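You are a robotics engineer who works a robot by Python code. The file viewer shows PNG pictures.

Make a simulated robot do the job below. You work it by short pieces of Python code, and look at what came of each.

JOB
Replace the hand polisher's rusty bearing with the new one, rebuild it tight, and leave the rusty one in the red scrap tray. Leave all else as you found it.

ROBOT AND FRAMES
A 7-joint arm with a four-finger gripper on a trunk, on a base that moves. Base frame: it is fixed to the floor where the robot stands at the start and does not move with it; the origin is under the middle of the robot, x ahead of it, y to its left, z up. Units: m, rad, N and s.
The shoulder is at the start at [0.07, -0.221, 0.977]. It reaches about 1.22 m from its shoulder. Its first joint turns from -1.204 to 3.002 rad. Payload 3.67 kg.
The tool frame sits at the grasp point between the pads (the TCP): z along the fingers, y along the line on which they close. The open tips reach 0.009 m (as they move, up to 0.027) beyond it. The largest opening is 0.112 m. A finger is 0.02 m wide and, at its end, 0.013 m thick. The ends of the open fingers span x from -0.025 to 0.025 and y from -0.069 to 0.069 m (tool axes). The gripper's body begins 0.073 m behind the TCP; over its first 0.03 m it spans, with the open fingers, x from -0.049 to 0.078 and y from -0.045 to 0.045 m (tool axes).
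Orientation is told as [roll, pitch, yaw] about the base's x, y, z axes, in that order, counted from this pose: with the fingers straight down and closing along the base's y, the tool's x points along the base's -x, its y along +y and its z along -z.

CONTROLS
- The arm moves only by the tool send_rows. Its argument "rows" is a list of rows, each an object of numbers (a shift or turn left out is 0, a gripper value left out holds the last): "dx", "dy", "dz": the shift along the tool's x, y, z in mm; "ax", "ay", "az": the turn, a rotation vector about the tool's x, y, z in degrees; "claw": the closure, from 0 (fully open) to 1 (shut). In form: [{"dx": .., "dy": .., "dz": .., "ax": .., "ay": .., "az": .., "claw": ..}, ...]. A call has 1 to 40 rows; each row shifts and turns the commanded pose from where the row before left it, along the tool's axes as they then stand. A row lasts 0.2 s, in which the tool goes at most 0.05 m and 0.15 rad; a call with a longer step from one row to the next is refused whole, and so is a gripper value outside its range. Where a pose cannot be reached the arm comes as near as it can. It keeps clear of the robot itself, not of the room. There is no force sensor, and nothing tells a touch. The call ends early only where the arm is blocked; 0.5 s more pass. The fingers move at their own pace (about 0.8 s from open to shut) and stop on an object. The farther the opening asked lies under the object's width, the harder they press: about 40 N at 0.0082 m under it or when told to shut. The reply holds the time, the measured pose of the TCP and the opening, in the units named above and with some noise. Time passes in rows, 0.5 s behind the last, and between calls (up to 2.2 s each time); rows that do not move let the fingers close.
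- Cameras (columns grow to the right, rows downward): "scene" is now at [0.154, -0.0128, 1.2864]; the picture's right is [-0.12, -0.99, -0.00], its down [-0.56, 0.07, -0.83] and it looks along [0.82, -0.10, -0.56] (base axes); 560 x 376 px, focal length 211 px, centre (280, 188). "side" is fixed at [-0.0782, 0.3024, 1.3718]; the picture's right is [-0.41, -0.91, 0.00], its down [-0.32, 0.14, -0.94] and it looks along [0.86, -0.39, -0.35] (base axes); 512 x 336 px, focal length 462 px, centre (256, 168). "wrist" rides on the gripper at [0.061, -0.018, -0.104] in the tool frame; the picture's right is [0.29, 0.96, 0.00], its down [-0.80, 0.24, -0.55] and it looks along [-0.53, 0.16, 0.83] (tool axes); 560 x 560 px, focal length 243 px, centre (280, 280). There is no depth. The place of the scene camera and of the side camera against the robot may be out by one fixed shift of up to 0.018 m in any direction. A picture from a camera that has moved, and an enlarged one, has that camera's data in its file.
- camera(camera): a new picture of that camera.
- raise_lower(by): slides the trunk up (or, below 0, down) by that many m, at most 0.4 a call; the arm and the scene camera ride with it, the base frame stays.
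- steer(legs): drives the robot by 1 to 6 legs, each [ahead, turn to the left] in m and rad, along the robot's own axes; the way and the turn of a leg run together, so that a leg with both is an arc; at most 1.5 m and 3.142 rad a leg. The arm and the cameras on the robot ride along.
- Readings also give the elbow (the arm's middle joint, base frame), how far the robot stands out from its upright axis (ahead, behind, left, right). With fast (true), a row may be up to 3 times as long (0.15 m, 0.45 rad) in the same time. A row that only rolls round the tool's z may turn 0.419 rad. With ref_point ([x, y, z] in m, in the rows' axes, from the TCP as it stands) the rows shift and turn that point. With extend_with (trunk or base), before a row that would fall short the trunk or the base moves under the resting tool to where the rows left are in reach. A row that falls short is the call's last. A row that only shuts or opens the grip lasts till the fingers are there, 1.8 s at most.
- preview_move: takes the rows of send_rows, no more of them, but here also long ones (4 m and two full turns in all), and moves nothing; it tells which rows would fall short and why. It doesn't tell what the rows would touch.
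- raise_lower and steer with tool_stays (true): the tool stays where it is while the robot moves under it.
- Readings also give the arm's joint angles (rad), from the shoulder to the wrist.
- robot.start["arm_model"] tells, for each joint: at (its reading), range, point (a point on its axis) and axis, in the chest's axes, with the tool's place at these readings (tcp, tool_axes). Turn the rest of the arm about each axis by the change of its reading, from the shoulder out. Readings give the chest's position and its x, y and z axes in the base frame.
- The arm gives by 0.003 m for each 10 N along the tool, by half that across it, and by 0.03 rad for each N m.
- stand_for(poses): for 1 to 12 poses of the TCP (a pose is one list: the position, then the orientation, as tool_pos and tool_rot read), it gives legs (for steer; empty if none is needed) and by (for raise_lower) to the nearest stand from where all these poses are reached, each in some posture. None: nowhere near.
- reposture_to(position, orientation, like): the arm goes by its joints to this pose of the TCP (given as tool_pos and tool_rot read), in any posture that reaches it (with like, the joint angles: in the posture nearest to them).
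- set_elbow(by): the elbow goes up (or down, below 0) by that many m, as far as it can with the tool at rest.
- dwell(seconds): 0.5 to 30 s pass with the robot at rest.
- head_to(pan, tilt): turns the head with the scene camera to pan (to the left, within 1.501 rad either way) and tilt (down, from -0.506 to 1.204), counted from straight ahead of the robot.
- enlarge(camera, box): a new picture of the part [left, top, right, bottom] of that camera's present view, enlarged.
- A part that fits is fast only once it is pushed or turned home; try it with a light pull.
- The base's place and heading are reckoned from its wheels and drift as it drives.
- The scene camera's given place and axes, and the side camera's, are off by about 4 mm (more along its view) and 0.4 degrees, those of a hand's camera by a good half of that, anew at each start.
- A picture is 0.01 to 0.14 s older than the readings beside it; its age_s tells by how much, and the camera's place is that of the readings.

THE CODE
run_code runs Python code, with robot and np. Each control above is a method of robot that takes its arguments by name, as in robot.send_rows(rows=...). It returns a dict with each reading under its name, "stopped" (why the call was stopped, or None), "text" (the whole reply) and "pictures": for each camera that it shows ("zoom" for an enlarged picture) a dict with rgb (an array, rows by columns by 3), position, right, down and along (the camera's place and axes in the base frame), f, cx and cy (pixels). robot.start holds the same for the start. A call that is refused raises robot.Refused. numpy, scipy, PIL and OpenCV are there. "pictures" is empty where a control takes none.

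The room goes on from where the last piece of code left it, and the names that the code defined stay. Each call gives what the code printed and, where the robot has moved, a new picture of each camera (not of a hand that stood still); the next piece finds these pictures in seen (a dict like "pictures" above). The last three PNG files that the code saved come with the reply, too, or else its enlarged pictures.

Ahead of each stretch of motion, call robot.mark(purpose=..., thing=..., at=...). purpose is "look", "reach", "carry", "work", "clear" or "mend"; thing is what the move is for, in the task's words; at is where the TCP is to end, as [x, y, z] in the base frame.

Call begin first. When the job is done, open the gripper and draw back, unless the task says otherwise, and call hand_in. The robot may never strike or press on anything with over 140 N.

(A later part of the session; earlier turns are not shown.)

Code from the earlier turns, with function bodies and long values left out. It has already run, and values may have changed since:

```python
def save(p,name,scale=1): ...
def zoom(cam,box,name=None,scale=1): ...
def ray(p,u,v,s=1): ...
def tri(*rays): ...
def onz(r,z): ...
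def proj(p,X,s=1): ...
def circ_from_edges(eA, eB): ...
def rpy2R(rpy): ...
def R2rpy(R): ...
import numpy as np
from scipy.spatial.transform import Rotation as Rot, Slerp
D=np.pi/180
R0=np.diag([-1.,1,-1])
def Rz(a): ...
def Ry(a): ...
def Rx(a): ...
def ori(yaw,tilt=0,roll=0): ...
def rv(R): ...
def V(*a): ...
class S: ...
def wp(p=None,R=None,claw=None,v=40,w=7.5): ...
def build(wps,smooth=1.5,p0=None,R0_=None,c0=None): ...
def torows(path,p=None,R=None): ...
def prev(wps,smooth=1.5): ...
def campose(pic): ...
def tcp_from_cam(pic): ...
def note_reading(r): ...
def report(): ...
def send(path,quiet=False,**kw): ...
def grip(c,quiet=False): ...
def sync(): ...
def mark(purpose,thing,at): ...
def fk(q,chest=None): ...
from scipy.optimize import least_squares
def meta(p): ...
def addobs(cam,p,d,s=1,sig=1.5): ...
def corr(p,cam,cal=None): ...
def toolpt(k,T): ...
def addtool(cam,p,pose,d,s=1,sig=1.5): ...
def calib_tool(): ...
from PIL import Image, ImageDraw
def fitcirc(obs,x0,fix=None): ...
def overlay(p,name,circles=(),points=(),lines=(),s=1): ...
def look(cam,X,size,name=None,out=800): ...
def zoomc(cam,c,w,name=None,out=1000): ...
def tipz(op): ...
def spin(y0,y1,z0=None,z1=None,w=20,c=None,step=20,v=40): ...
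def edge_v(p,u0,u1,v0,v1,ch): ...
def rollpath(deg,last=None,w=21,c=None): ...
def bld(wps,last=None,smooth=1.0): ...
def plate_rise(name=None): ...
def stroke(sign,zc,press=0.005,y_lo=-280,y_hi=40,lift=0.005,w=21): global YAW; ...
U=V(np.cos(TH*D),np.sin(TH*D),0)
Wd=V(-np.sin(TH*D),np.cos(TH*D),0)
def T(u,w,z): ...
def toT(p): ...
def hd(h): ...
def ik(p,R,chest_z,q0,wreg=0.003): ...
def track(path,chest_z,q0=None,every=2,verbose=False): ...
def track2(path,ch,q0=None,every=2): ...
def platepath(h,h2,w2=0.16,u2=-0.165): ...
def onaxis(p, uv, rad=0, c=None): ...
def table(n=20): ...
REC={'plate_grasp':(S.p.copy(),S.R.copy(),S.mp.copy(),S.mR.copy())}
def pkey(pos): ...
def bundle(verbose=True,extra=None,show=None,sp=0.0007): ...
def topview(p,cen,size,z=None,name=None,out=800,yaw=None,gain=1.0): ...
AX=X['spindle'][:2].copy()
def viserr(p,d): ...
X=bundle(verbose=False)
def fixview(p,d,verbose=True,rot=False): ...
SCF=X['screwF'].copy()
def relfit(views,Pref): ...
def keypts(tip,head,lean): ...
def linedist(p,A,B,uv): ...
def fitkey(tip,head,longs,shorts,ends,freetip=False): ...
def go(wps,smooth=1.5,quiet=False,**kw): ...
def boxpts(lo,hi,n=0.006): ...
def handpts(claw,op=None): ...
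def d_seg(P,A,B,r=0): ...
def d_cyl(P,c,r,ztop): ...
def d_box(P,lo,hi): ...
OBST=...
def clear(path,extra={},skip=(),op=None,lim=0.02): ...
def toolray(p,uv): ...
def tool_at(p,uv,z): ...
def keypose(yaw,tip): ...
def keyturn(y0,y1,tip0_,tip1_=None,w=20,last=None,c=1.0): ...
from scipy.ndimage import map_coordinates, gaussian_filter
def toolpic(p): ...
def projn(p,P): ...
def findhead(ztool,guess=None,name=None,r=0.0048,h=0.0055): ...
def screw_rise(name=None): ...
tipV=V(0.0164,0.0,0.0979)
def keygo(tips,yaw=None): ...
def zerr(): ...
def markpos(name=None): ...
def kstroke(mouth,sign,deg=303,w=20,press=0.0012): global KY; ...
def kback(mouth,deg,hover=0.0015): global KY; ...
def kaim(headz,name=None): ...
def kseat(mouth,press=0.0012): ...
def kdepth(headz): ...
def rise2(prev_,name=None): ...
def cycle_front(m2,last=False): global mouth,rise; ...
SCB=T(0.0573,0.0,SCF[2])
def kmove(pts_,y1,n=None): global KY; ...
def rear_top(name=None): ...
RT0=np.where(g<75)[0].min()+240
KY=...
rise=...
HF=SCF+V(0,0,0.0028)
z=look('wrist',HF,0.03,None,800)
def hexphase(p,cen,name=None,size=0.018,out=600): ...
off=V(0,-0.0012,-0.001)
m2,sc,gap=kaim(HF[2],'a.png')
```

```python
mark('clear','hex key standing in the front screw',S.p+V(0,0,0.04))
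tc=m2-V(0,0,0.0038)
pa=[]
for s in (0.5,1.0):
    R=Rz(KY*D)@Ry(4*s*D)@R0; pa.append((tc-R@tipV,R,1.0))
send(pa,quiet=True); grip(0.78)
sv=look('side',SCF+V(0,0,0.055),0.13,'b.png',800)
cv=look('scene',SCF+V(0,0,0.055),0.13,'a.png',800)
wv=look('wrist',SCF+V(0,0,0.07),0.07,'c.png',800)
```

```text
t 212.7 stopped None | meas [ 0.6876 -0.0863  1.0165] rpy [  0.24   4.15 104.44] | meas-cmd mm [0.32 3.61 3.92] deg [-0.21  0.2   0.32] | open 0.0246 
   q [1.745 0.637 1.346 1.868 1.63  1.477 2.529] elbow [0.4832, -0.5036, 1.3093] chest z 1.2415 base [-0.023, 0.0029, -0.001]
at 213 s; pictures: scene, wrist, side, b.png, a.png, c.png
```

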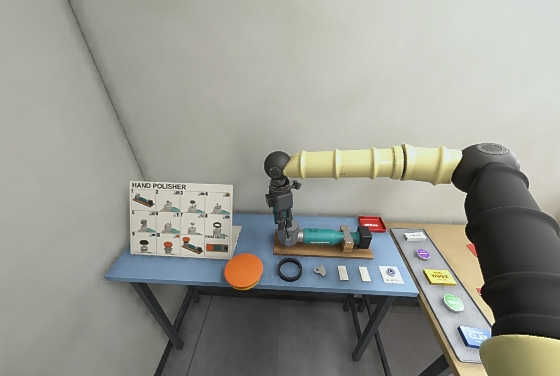

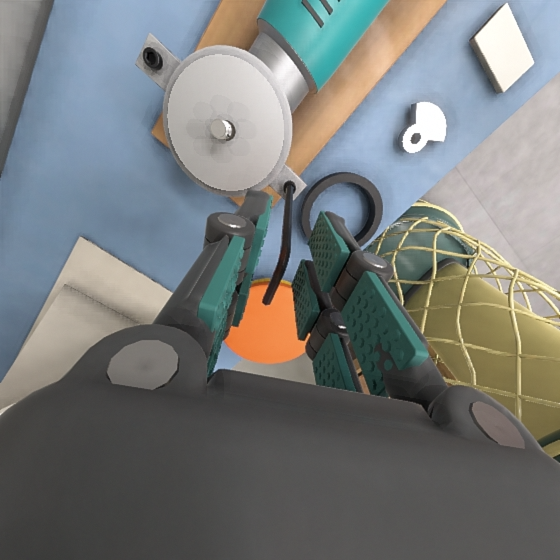

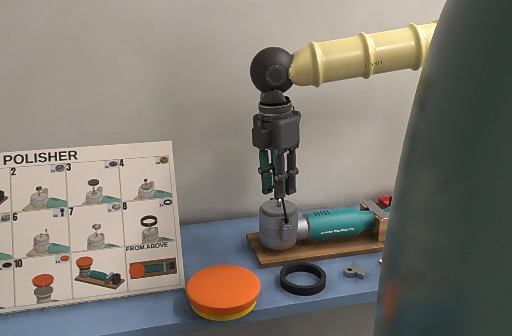

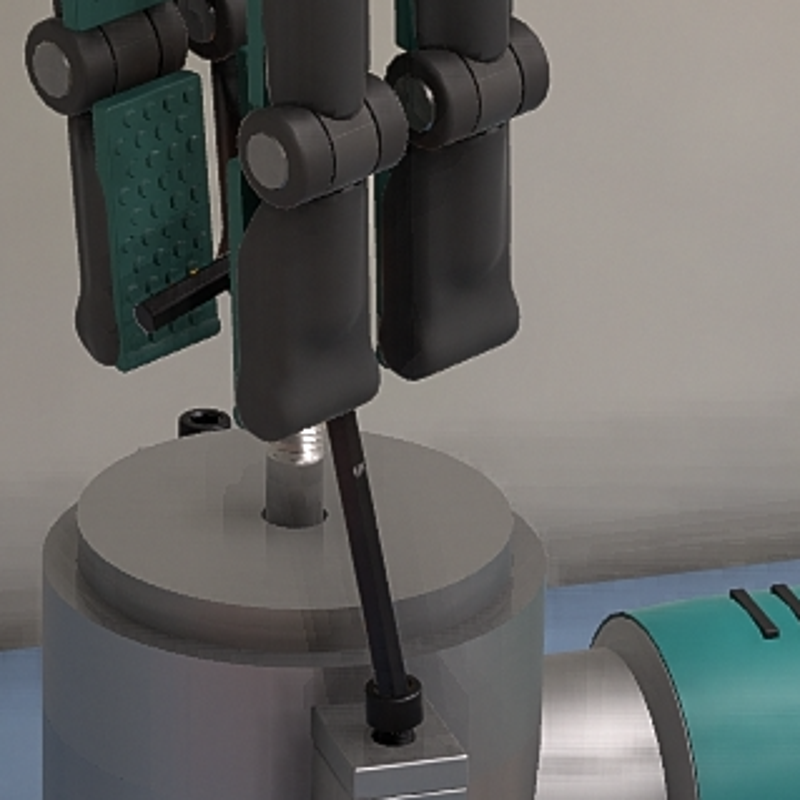

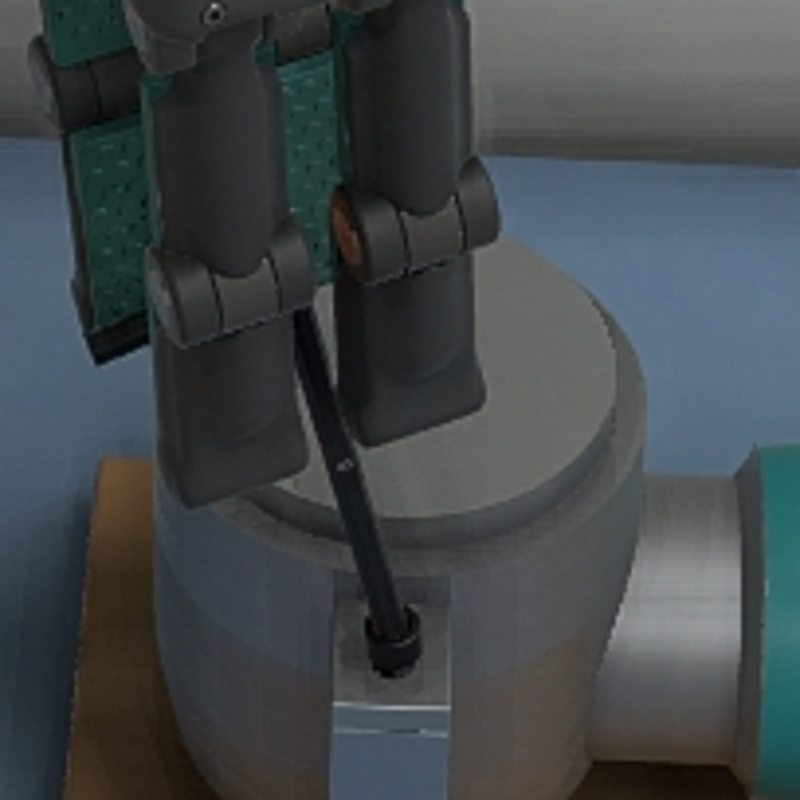

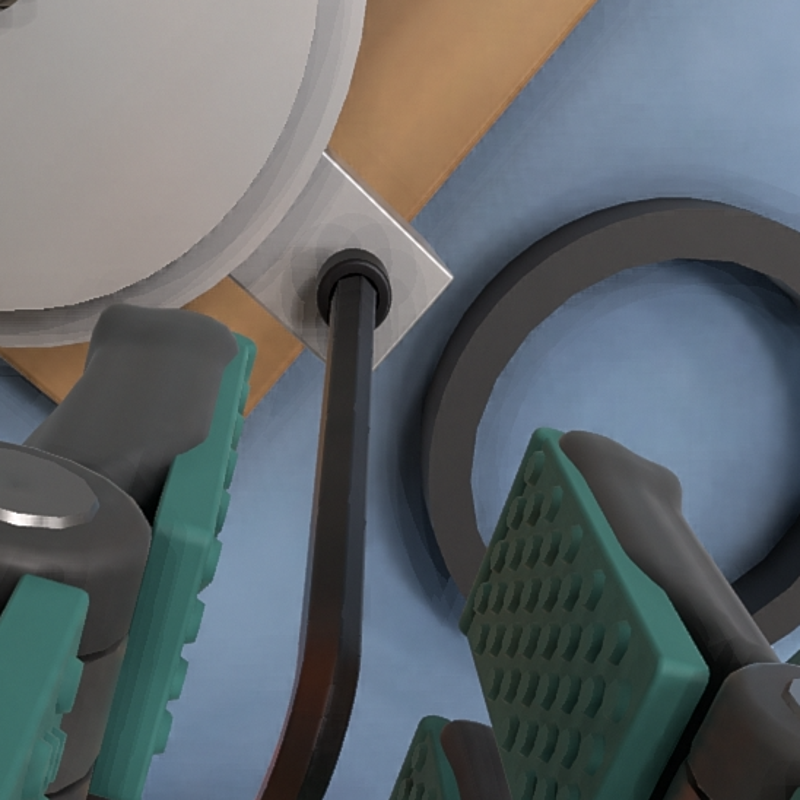

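```python
sv2=look('side',SCF+V(0,0,0.055),0.13,'b.png',800)
print(np.abs(sv2['rgb'].astype(float)-sv['rgb']).mean(), np.percentile(np.abs(sv2['rgb'].astype(float)-sv['rgb']),99.9))
s3=look('side',HF,0.03,'a.png',600)
wfull=look('wrist',S.mp+S.mR@V(-0.005,0,0.02),0.08,'c.png',800)
```

```text
0.784834375 3.0
at 213 s; pictures: b.png, a.png, c.png
```

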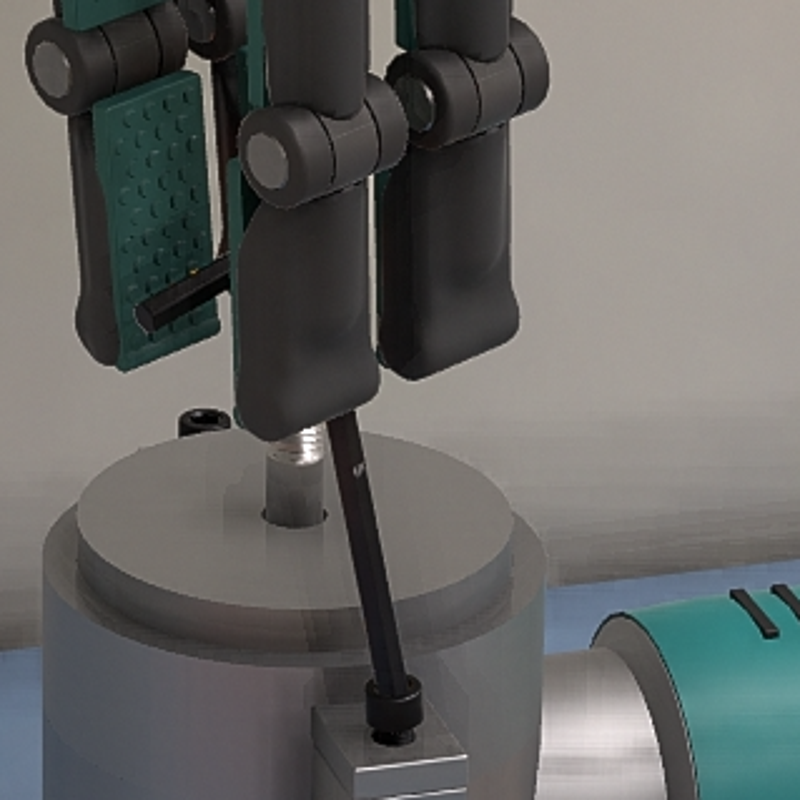

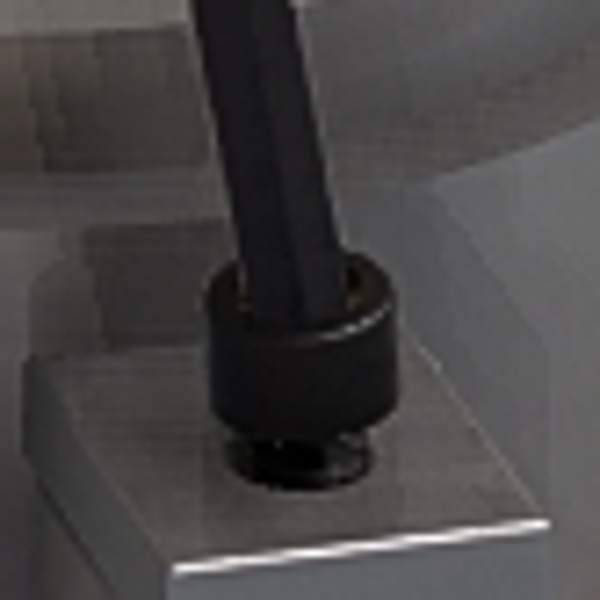

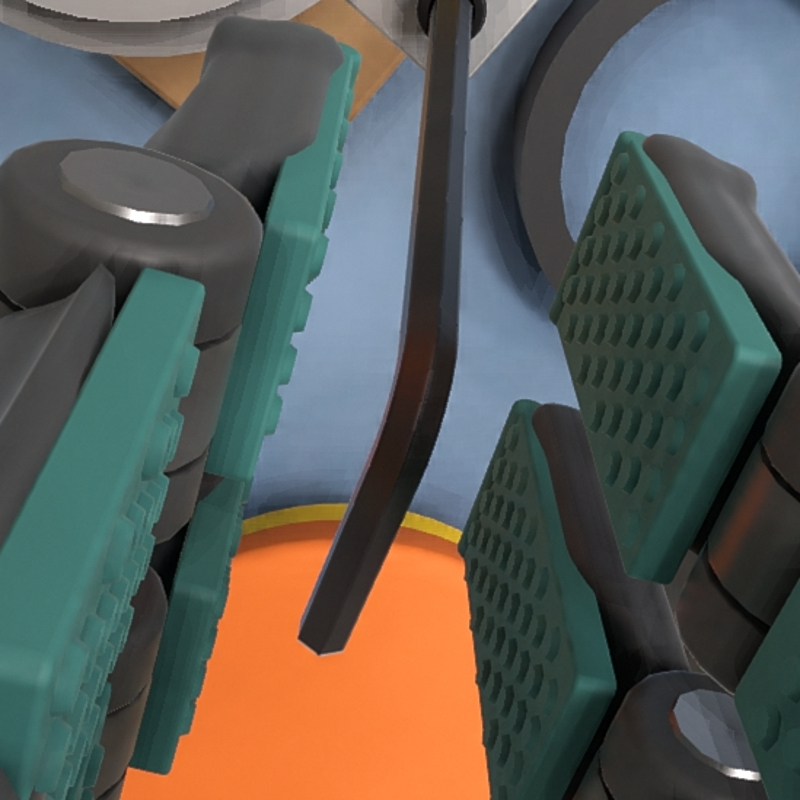

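```python
q,tp=fixview(wv,[(X['earF fr'],(453,277)),(HF,(354,292))])
sh=q['position']-wv['position']; wf=dict(wfull); wf['position']=wf['position']+sh
tipF=HF-V(0,0,0.0039)
x=fitkey(tipF,104,[(sv,(343,425)),(sv,(391,670)),(s3,(247,20)),(s3,(290,270)),(cv,(310,350)),(cv,(384,600)),(wf,(448,60)),(wf,(431,300))],[(sv,(200,287)),(wf,(365,530))],[(sv,(146,317)),(wf,(320,642))],freetip=True)
r=robot.dwell(seconds=2.0); note_reading(r)
sv3=look('side',SCF+V(0,0,0.055),0.13,None,800)
print(np.percentile(np.abs(sv3['rgb'].astype(float)-sv['rgb']),[99,99.9]))
Image.fromarray(np.clip(128+3*(sv3['rgb'].astype(float)-sv['rgb']),0,255).astype(np.uint8)).save('a.png')
```

```text
shift [ 0.88 -1.33 -0.27] res px [-0.3 -1.3  0.3  0.9] true-cmd [1.21 2.28 3.65]
head 102.6 lean 13.20 -0.67 tip shift [-0.02 -0.25  2.48] res [-0.23 -0.16 -0.06  0.26 -0.41  0.09 -0.02 -0.06  0.34 -0.29 -0.09 -0.16  0.27 -0.63 -0.   -0.01  0.12]
[17. 55.]
at 215 s; pictures: scene, wrist, side, a.png
```

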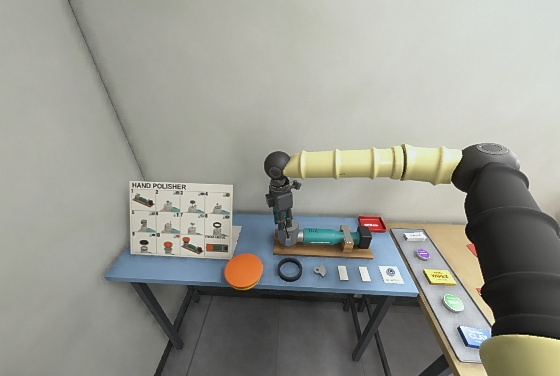

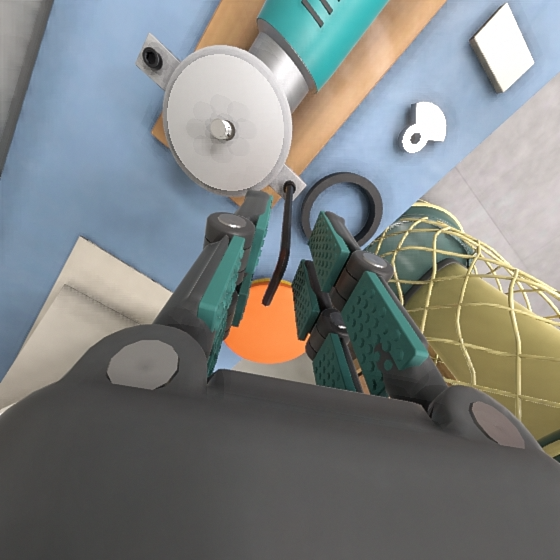

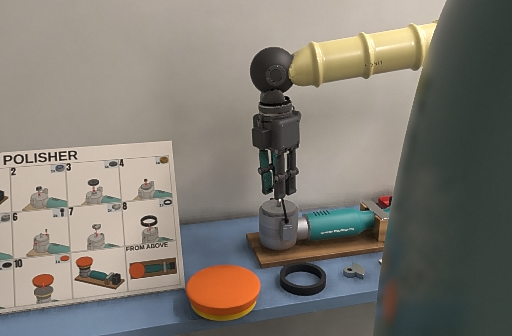

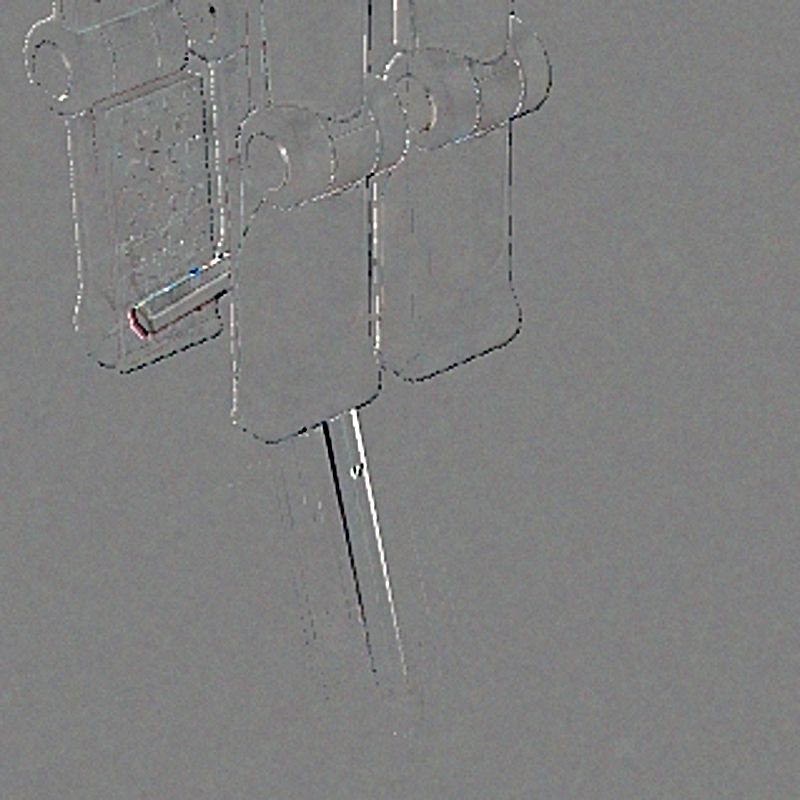

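```python
t,c_,s_,Rk=keypts(tipF+x[3:6]/1000,x[0],(x[1]+0.5,x[2]))
Rg=Rk@R0; OFFC=V(0.0010,0.0022,0.0033)
G3=c_-Rg@V(0.0164,0,0.0065)-OFFC
mark('mend','hex key leaning in the loose screw',G3)
print(S.R.T@(G3-S.p)*1000, rv(S.R.T@Rg)/D)
go([wp(G3,Rg,0.86,v=8,w=4)],smooth=1)
grip(1.0)
wv=look('wrist',S.mp+S.mR@V(0.016,0,0.094),0.04,'a.png',800)
sv=look('side',SCF+V(0,0,0.055),0.13,'b.png',800)
```

```text
[-15.286   -0.8936   2.0551] [-0.8958  9.6881  1.5232]
t 216.3 stopped None | meas [ 0.6855 -0.0718  1.0134] rpy [  0.82  13.85 103.14] | meas-cmd mm [1.02 3.19 3.97] deg [-0.18  0.11  0.48] | open 0.016 
   q [1.77  0.541 1.299 1.852 1.583 1.581 2.627] elbow [0.5059, -0.4627, 1.3204] chest z 1.2417 base [-0.023, 0.0029, -0.001]
t 216.9 stopped None | meas [ 0.685  -0.0714  1.0138] rpy [  0.81  13.83 103.16] | meas-cmd mm [0.51 3.62 4.38] deg [-0.16  0.11  0.51] | open 0.0054 
   q [1.772 0.541 1.299 1.854 1.583 1.581 2.628] elbow [0.5053, -0.4617, 1.3239] chest z 1.2417 base [-0.023, 0.0029, -0.001]
at 217 s; pictures: scene, wrist, side, a.png, b.png
```

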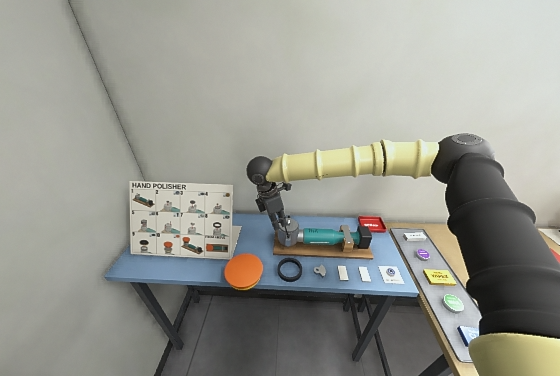

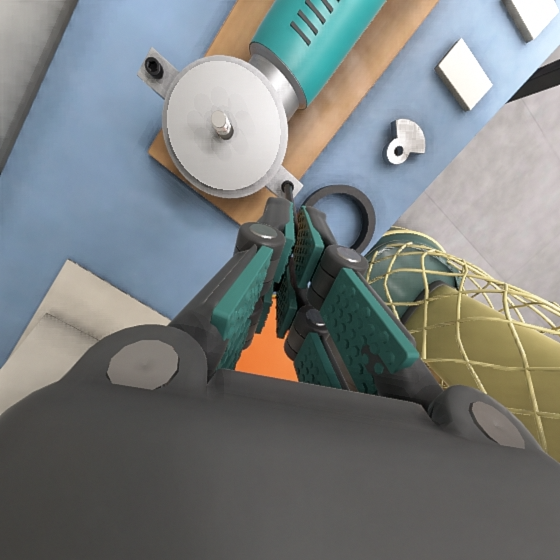

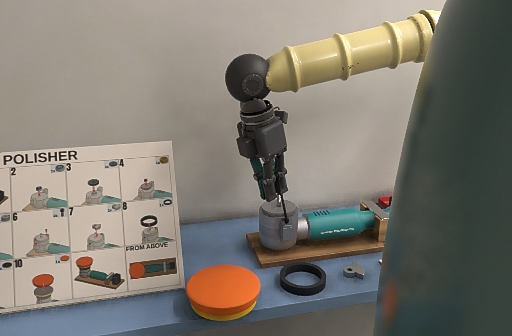

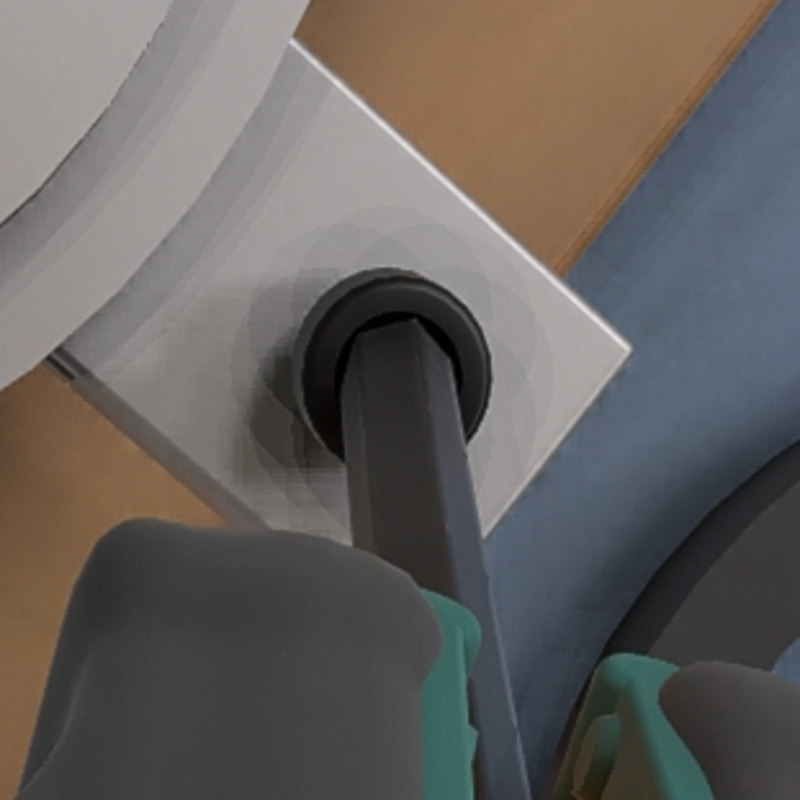

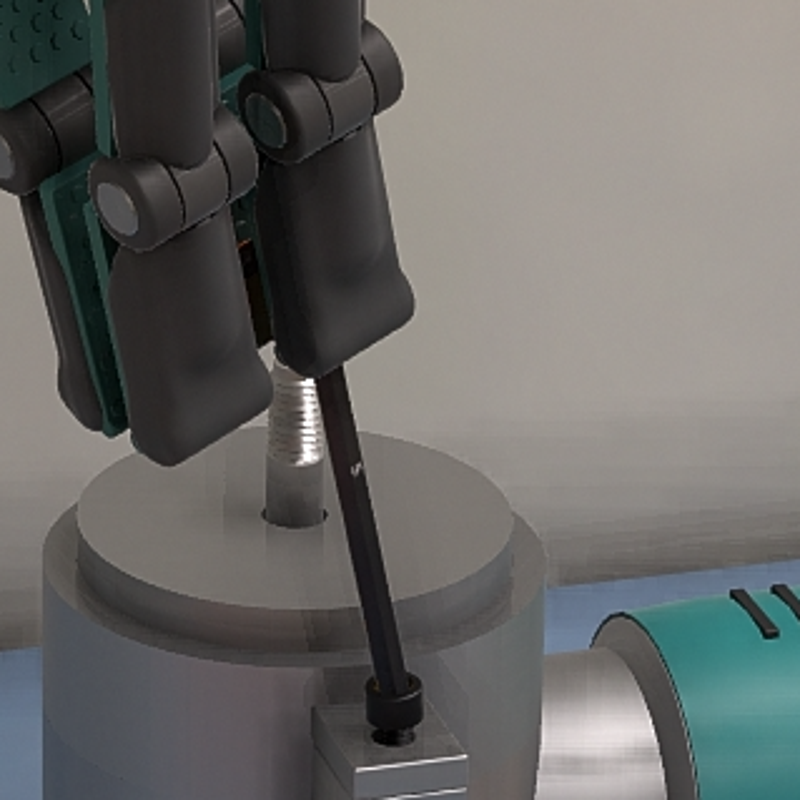

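```python
tipV=tool_at(wv,(397,388),0.0975); print('tip in tool',tipV*1000)
def resync(dp,drot=(0,0,0)):
    S.p=S.p+np.array(dp); S.R=Rot.from_rotvec(np.array(drot)*D).as_matrix()@S.R
resync(V(0.001,0.0026,0.0038),(-0.16,0.13,0.43))
def leanpose(tip,yaw,lean): R=Rz(yaw*D)@Ry(lean*D)@R0; return tip-R@tipV,R
BORE=T(-0.135,-0.116,0.832); KY=-257.0
cur=S.p+S.R@tipV
mark('carry','hex key, to rest in the counterweight',leanpose(BORE-V(0,0,0.011),KY,22)[0])
w=[wp(S.p+V(0,0,0.012),v=5),wp(*leanpose(T(-0.085,-0.04,0.935),KY,11),v=22),wp(*leanpose(BORE+V(0,0,0.04),KY,9),v=30),wp(*leanpose(BORE+V(0,0,0.005),KY,8),v=14)]
if clear(build(w),op=0.0054)>0.01: go(w,smooth=1.5)
wv=look('wrist',BORE,0.05,'a.png',800)
sv=look('side',BORE+V(0,0,0.01),0.07,'b.png',800)
s_f=look('side',SCF,0.03,'c.png',400)
```

```text
tip in tool [15.7973  0.0799 97.5   ]
clearance mm {} of 13
t 219.9 stopped None | meas [ 0.5885 -0.1821  0.9316] rpy [ -0.09   8.01 103.02] | meas-cmd mm [ 0.34 -0.19  0.3 ] deg [ 0.01 -0.09  0.03] | open 0.0054 
   q [1.696 0.846 1.227 2.145 1.435 1.438 2.648] elbow [0.4168, -0.5876, 1.2765] chest z 1.2402 base [-0.023, 0.0029, -0.001]
at 220 s; pictures: scene, wrist, side, a.png, b.png, c.png
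```

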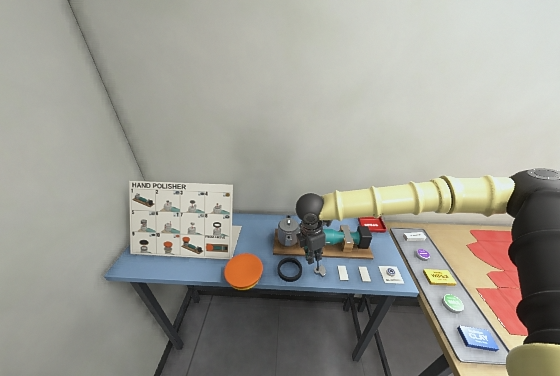

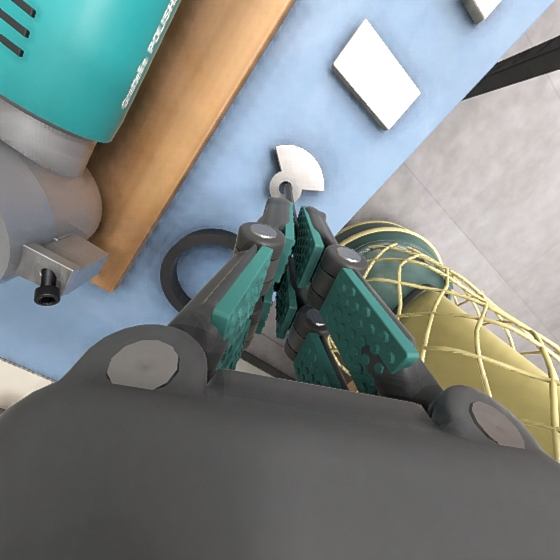

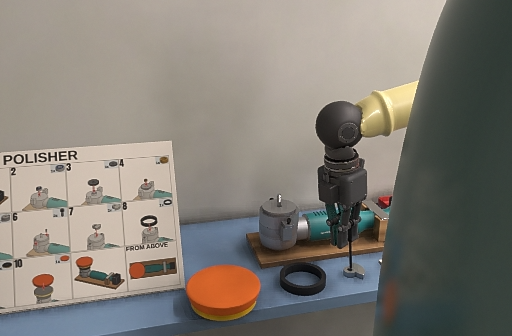

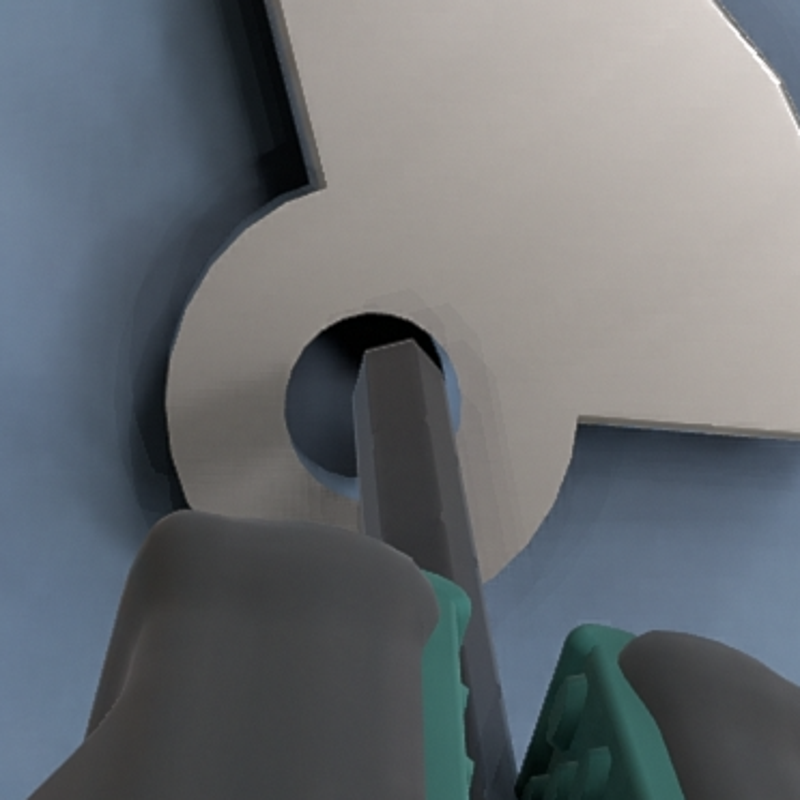

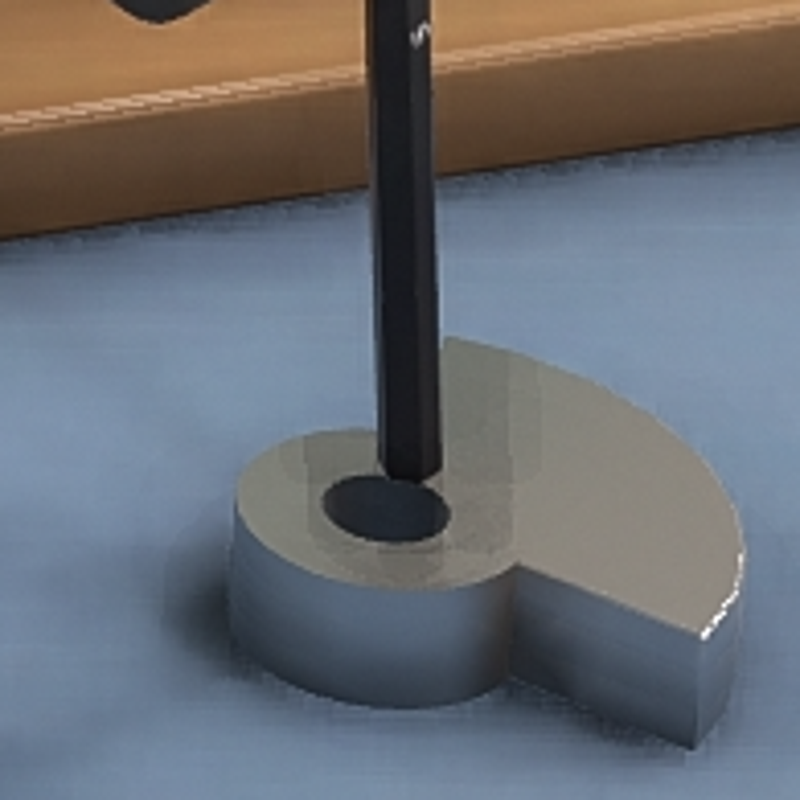

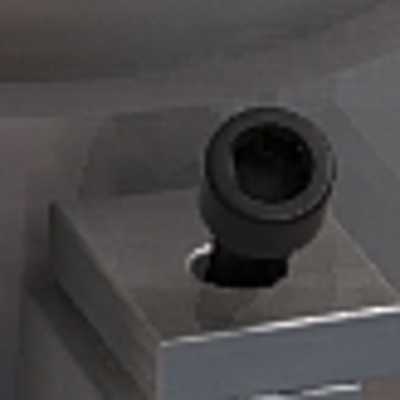

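```python
sF=look('side',SCF+V(0,0,0.002),0.04,'a.png',700); cF=look('scene',SCF+V(0,0,0.002),0.04,'b.png',700); wF=look('wrist',SCF+V(-0.003,0,0.002),0.04,'c.png',700)
tip=relfit([(wv,(373,406),(399,387)),(sv,(386,508),(410,467))],BORE)
print('bore from wrist',toT(onz(ray(wv,373,406),0.832)),'side',toT(onz(ray(sv,386,508),0.832)),'dia',np.linalg.norm(onz(ray(wv,285,406),0.832)-onz(ray(wv,461,406),0.832)))
```

```text
offset mm [-0.45 -1.91  3.91] table [-0.1  -1.96] res [0.01 0.01]
bore from wrist [-0.1339 -0.1147  0.832 ] side [-0.136  -0.1149  0.832 ] dia 0.011022318672163673
at 220 s; pictures: a.png, b.png, c.png
```

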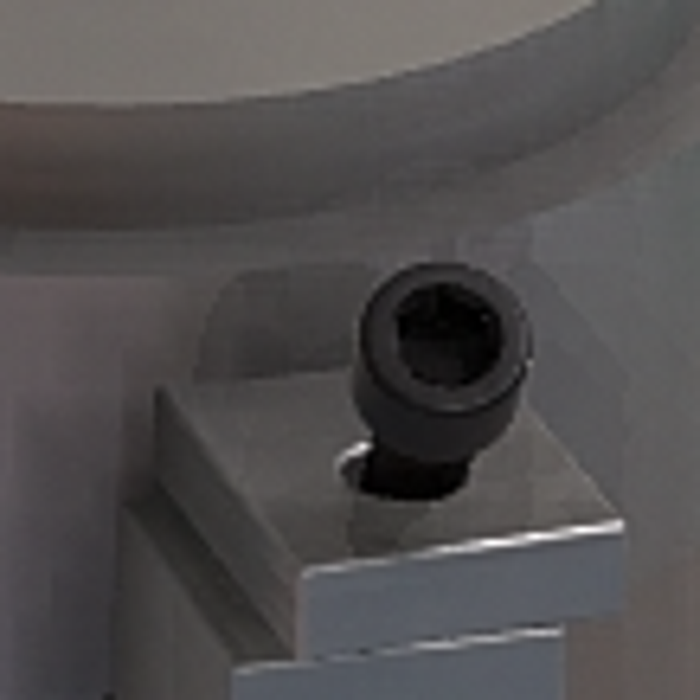

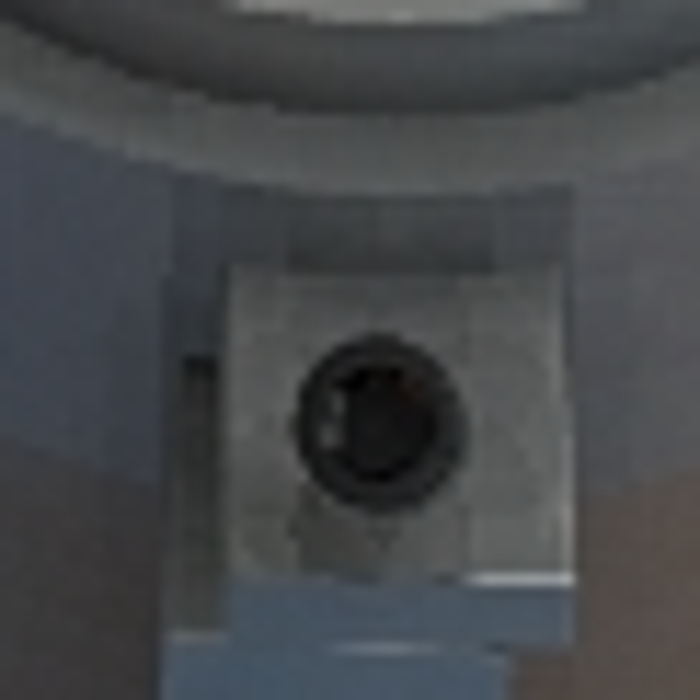

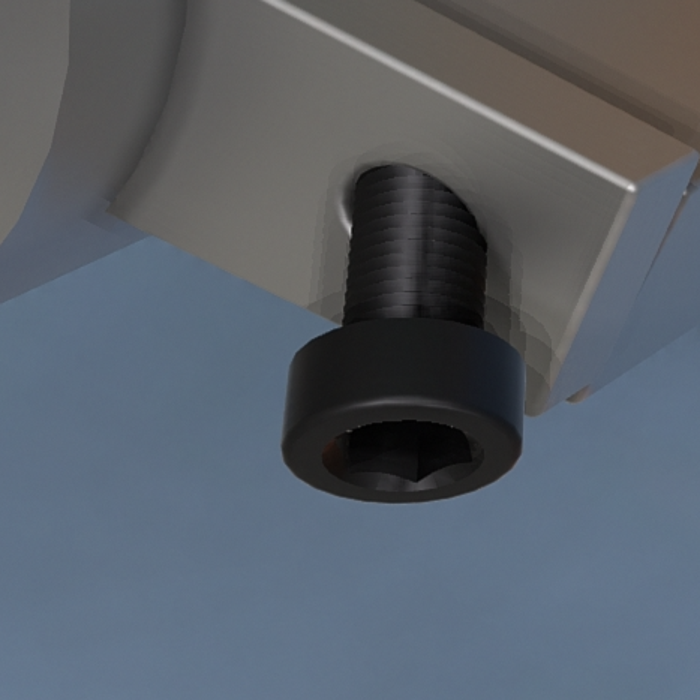

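```python
cur=S.p+S.R@tipV; BC=cur-(tip-BORE); print(toT(BC))
def leanin(depth,lean):
    ax=Rz(KY*D)@Ry(lean*D)@V(0,0,1); mid=BC-V(0,0,0.006)
    return leanpose(mid-ax*(depth-0.006),KY,lean)
w=[wp(*leanin(-0.001,8),v=3),wp(*leanin(0.0092,9),v=4),wp(*leanin(0.0105,21.5),v=6,w=3.5)]
go(w,smooth=1)
REC['key_park']=(S.p.copy(),S.R.copy(),tipV.copy())
mark('clear','hex key resting in the counterweight',S.p-S.R[:,2]*0.04)
grip(0.8)
sv=look('side',BORE+V(0,0.02,0.04),0.14,'b.png',800)
wv=look('wrist',S.mp+S.mR@V(0.005,0,0.04),0.1,'a.png',800)
sF2=look('side',SCF+V(0,0,0.002),0.04,'c.png',400)
```

```text
[-0.1349 -0.114   0.8331]
t 222.2 stopped None | meas [ 0.5831 -0.1605  0.9069] rpy [ -0.32  21.56 102.82] | meas-cmd mm [-1.15  0.47 -0.89] deg [ 0.01 -0.3  -0.06] | open 0.0054 
   q [1.698 0.684 1.145 2.131 1.337 1.578 2.812] elbow [0.4688, -0.5252, 1.2804] chest z 1.2402 base [-0.023, 0.0029, -0.001]
t 222.7 stopped None | meas [ 0.5834 -0.1609  0.9067] rpy [ -0.23  21.56 102.87] | meas-cmd mm [-0.82  0.03 -1.17] deg [-0.01 -0.22 -0.04] | open 0.0221 
   q [1.698 0.684 1.143 2.131 1.337 1.578 2.81 ] elbow [0.4688, -0.5252, 1.2804] chest z 1.2402 base [-0.023, 0.0029, -0.001]
at 223 s; pictures: scene, wrist, side, b.png, a.png, c.png
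```

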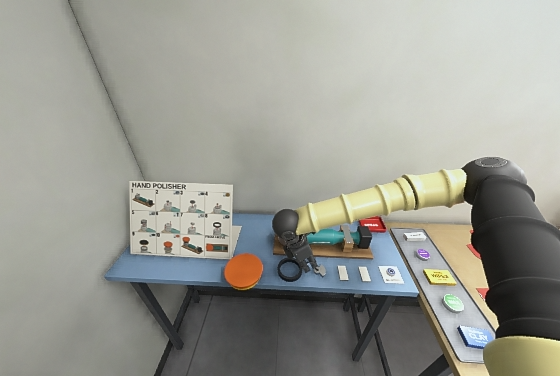

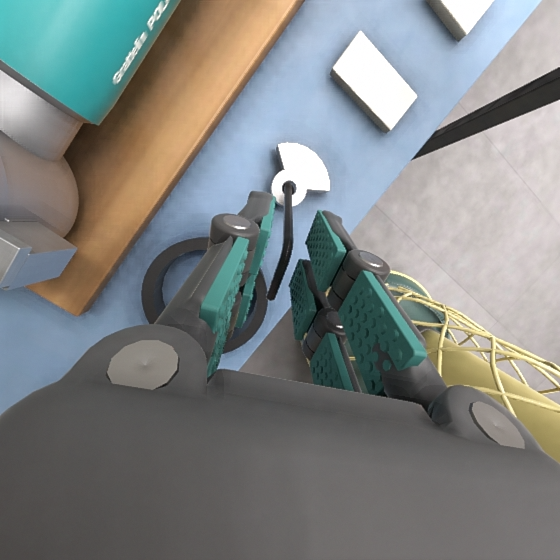

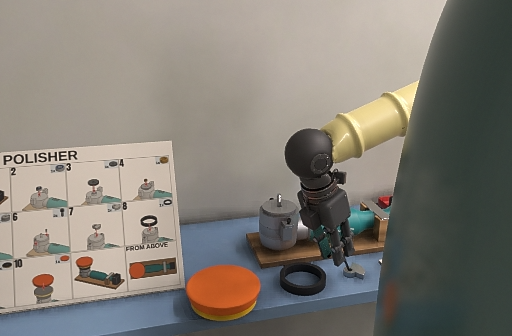

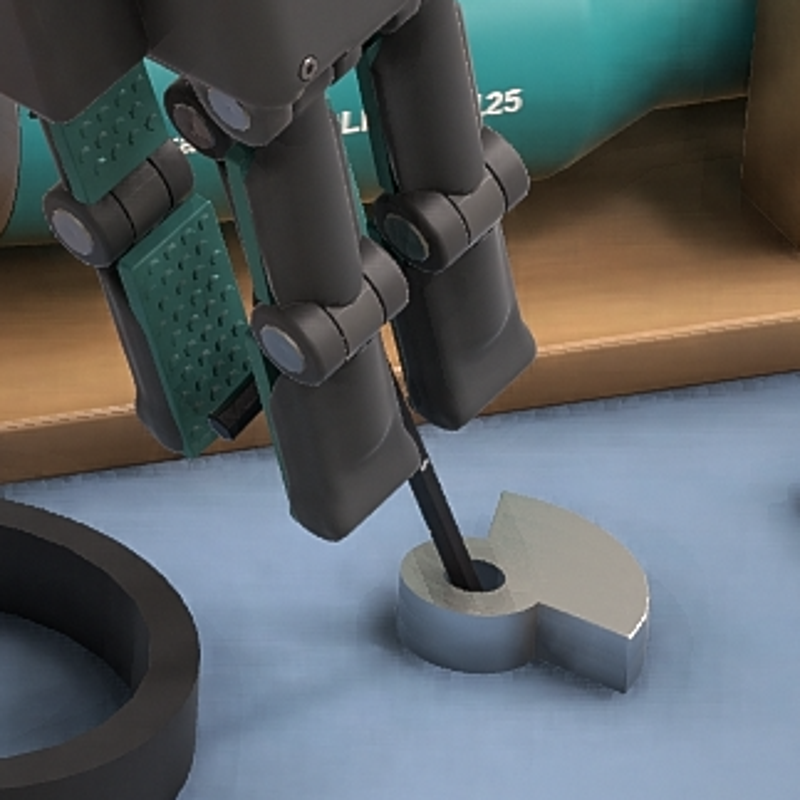

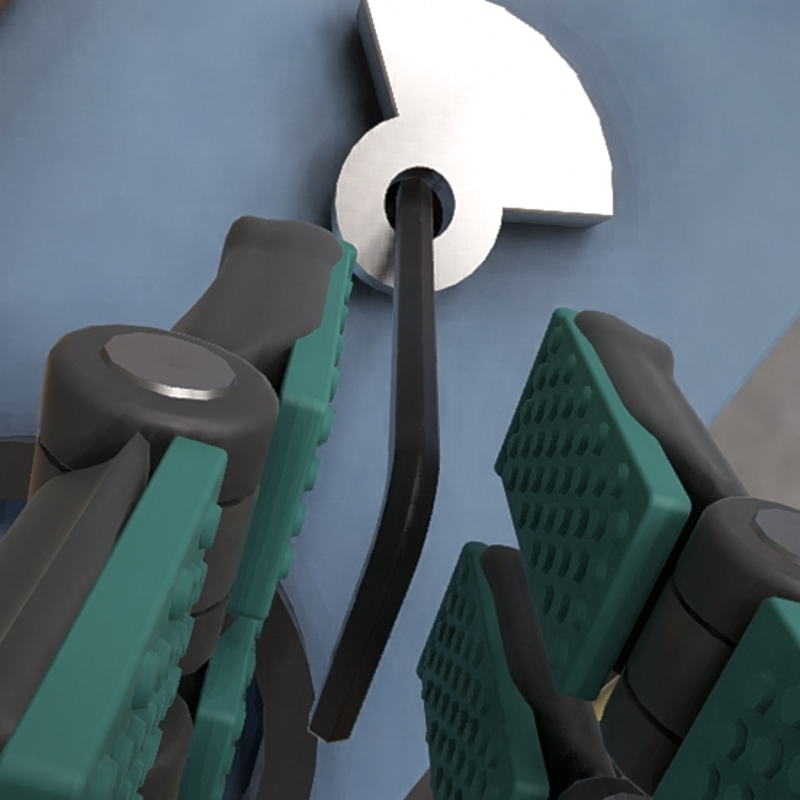

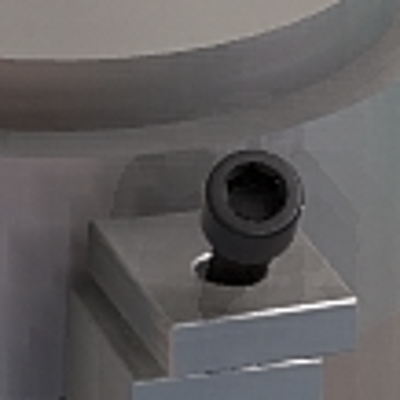

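```python
REC['key_rest_pics']=(sv,wv)
hc_,e=tri(ray(sF,446,338),ray(cF,381,425),ray(wF,402,452)); print('head top',toT(hc_),e)
hole=onz(ray(sF,403,469),0.9143); print('hole',toT(hole))
print('ear corners',toT(onz(ray(sF,302,571),0.9143)),toT(onz(ray(sF,622,525),0.9143)),'were',toT(X['earF fl']),toT(X['earF fr']))
def fitaxis(P0,obs):
    def f(x):
        a=V(x[0],x[1],1); a/=np.linalg.norm(a); return [linedist(p,P0,P0-a*0.012,uv) for p,uv in obs]
    s=least_squares(f,[0,0]); a=V(*s.x,1); return a/np.linalg.norm(a),s.fun
a_,res=fitaxis(hc_,[(sF,(420,465)),(cF,(385,428)),(wF,(418,245))]); print(a_,[a_@U,a_@Wd],np.degrees(np.arccos(a_[2])),res)
print('axis at ear top',toT(hc_-a_*(hc_[2]-0.9143)/a_[2]),(hc_[2]-0.9143)/a_[2])
hs=look('side',V(*AX,0.92),0.15,'a.png',1000); hc=look('scene',V(*AX,0.92),0.15,'b.png',1000)
```

```text
head top [-0.0664 -0.0026  0.9277] [0.00017633039282515726, 0.0004985161943359503, 0.0005835717417400396]
hole [-0.0563 -0.0038  0.9143]
ear corners [-0.0669  0.0056  0.9143] [-0.066  -0.0137  0.9143] were [-0.0659  0.009   0.9143] [-0.0659 -0.0102  0.9143]
[-0.5888  0.2476  0.7694] [np.float64(-0.6235422407555862), np.float64(0.13836854645781593)] 39.69571302219811 [ 0.0758 -0.5075  0.1108]
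axis at ear top [-0.0556 -0.005   0.9143] 0.017371874957565116
at 223 s; pictures: a.png, b.png
```

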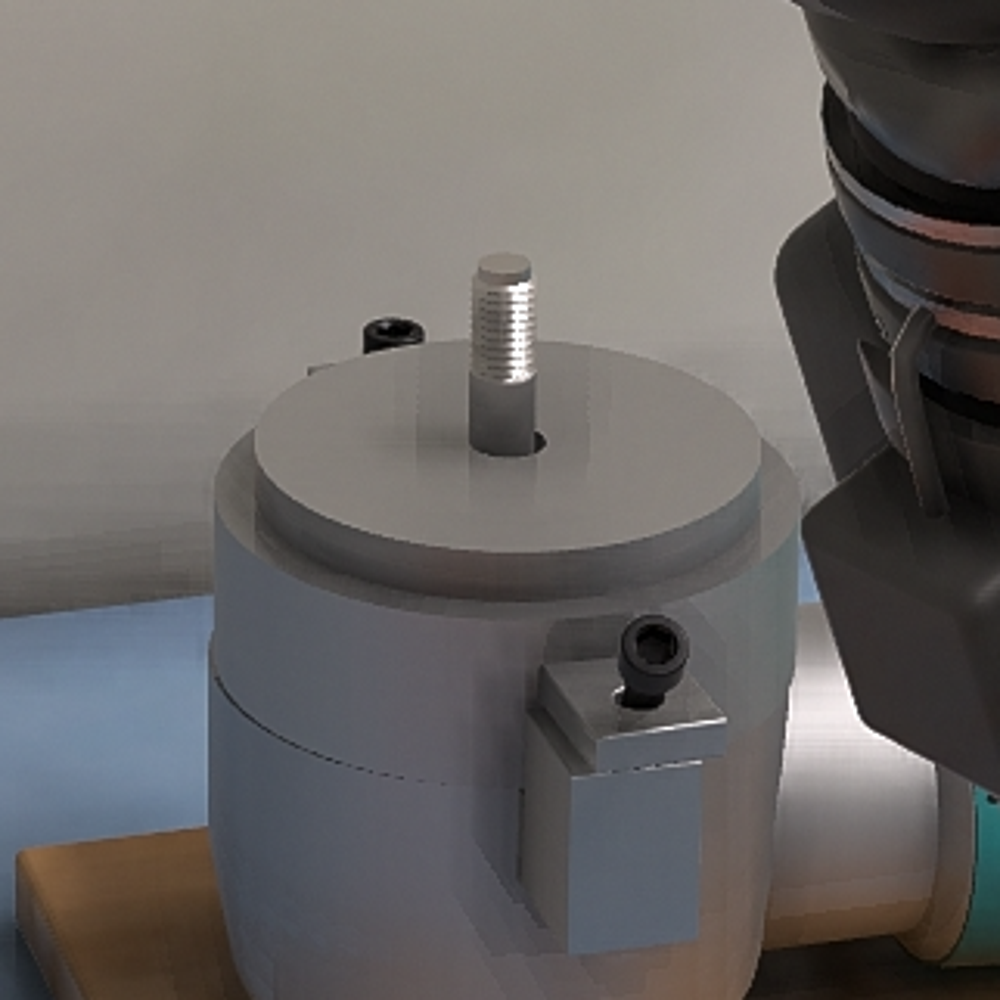

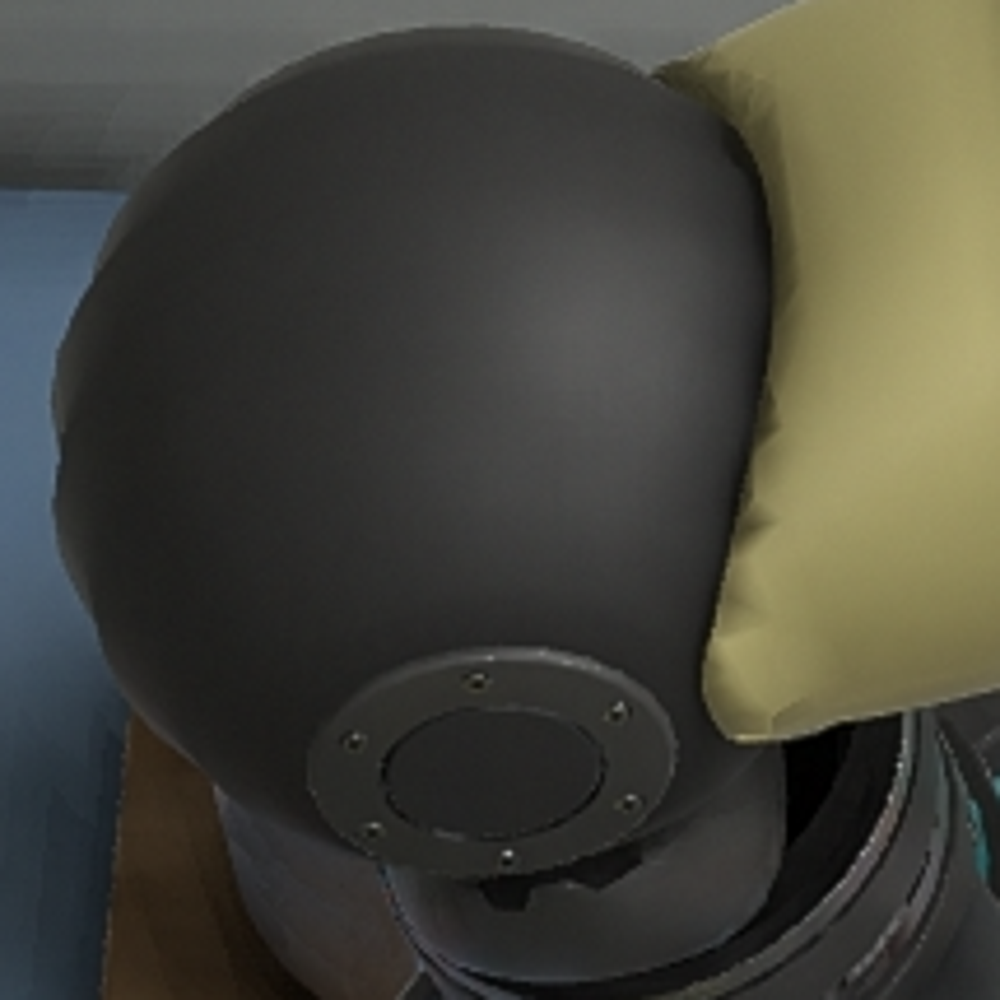

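```python
tk,ck,sk,_=keypts(BC-V(0,0,0.011)-hd(KY)*0.002,KY,(28,0))
OBST['key']=lambda P:np.minimum(d_seg(P,tk,ck,0.003),d_seg(P,ck,sk,0.003))
sy=np.degrees(np.arctan2(a_[1],a_[0]))-360; sl_=np.degrees(np.arccos(a_[2])); print(sy,sl_)
Rs=Rz(sy*D)@Ry(sl_*D)@R0; HV=V(0.017,0,0.0198)
Gs=hc_-Rs@HV
mark('mend','front screw, leaning in its hole',Gs)
w=[wp(S.p-S.R[:,2]*0.04,v=14),wp(T(-0.125,-0.02,0.99),Rz(-228*D)@Ry(32*D)@R0,v=25),wp(Gs+a_*0.035,Rs,0.8,v=25),wp(Gs+a_*0.018,v=10)]
path=build(w); print(robot.preview_move(rows=torows(path))['text'])
if clear(path)>0.004: go(w)
wv=look('wrist',hc_,0.05,'a.png',800)
sv=look('side',hc_+V(0,0,0.01),0.1,'b.png',800)
```

```text
-202.81160945787994 39.69571302219811
every row is in reach
clearance mm {'lugs': (19.3, 13), 'key': (8.1, 0)} of 14
t 226.0 stopped None | meas [ 0.6482 -0.0962  0.9451] rpy [  0.16  39.95 157.07] | meas-cmd mm [ 0.11  0.44 -0.75] deg [-0.21 -0.18 -0.22] | open 0.0221 
   q [1.817 0.557 1.011 2.204 0.866 1.47  2.192] elbow [0.4992, -0.4695, 1.335] chest z 1.2405 base [-0.023, 0.0029, -0.001]
at 226 s; pictures: scene, wrist, side, a.png, b.png
```

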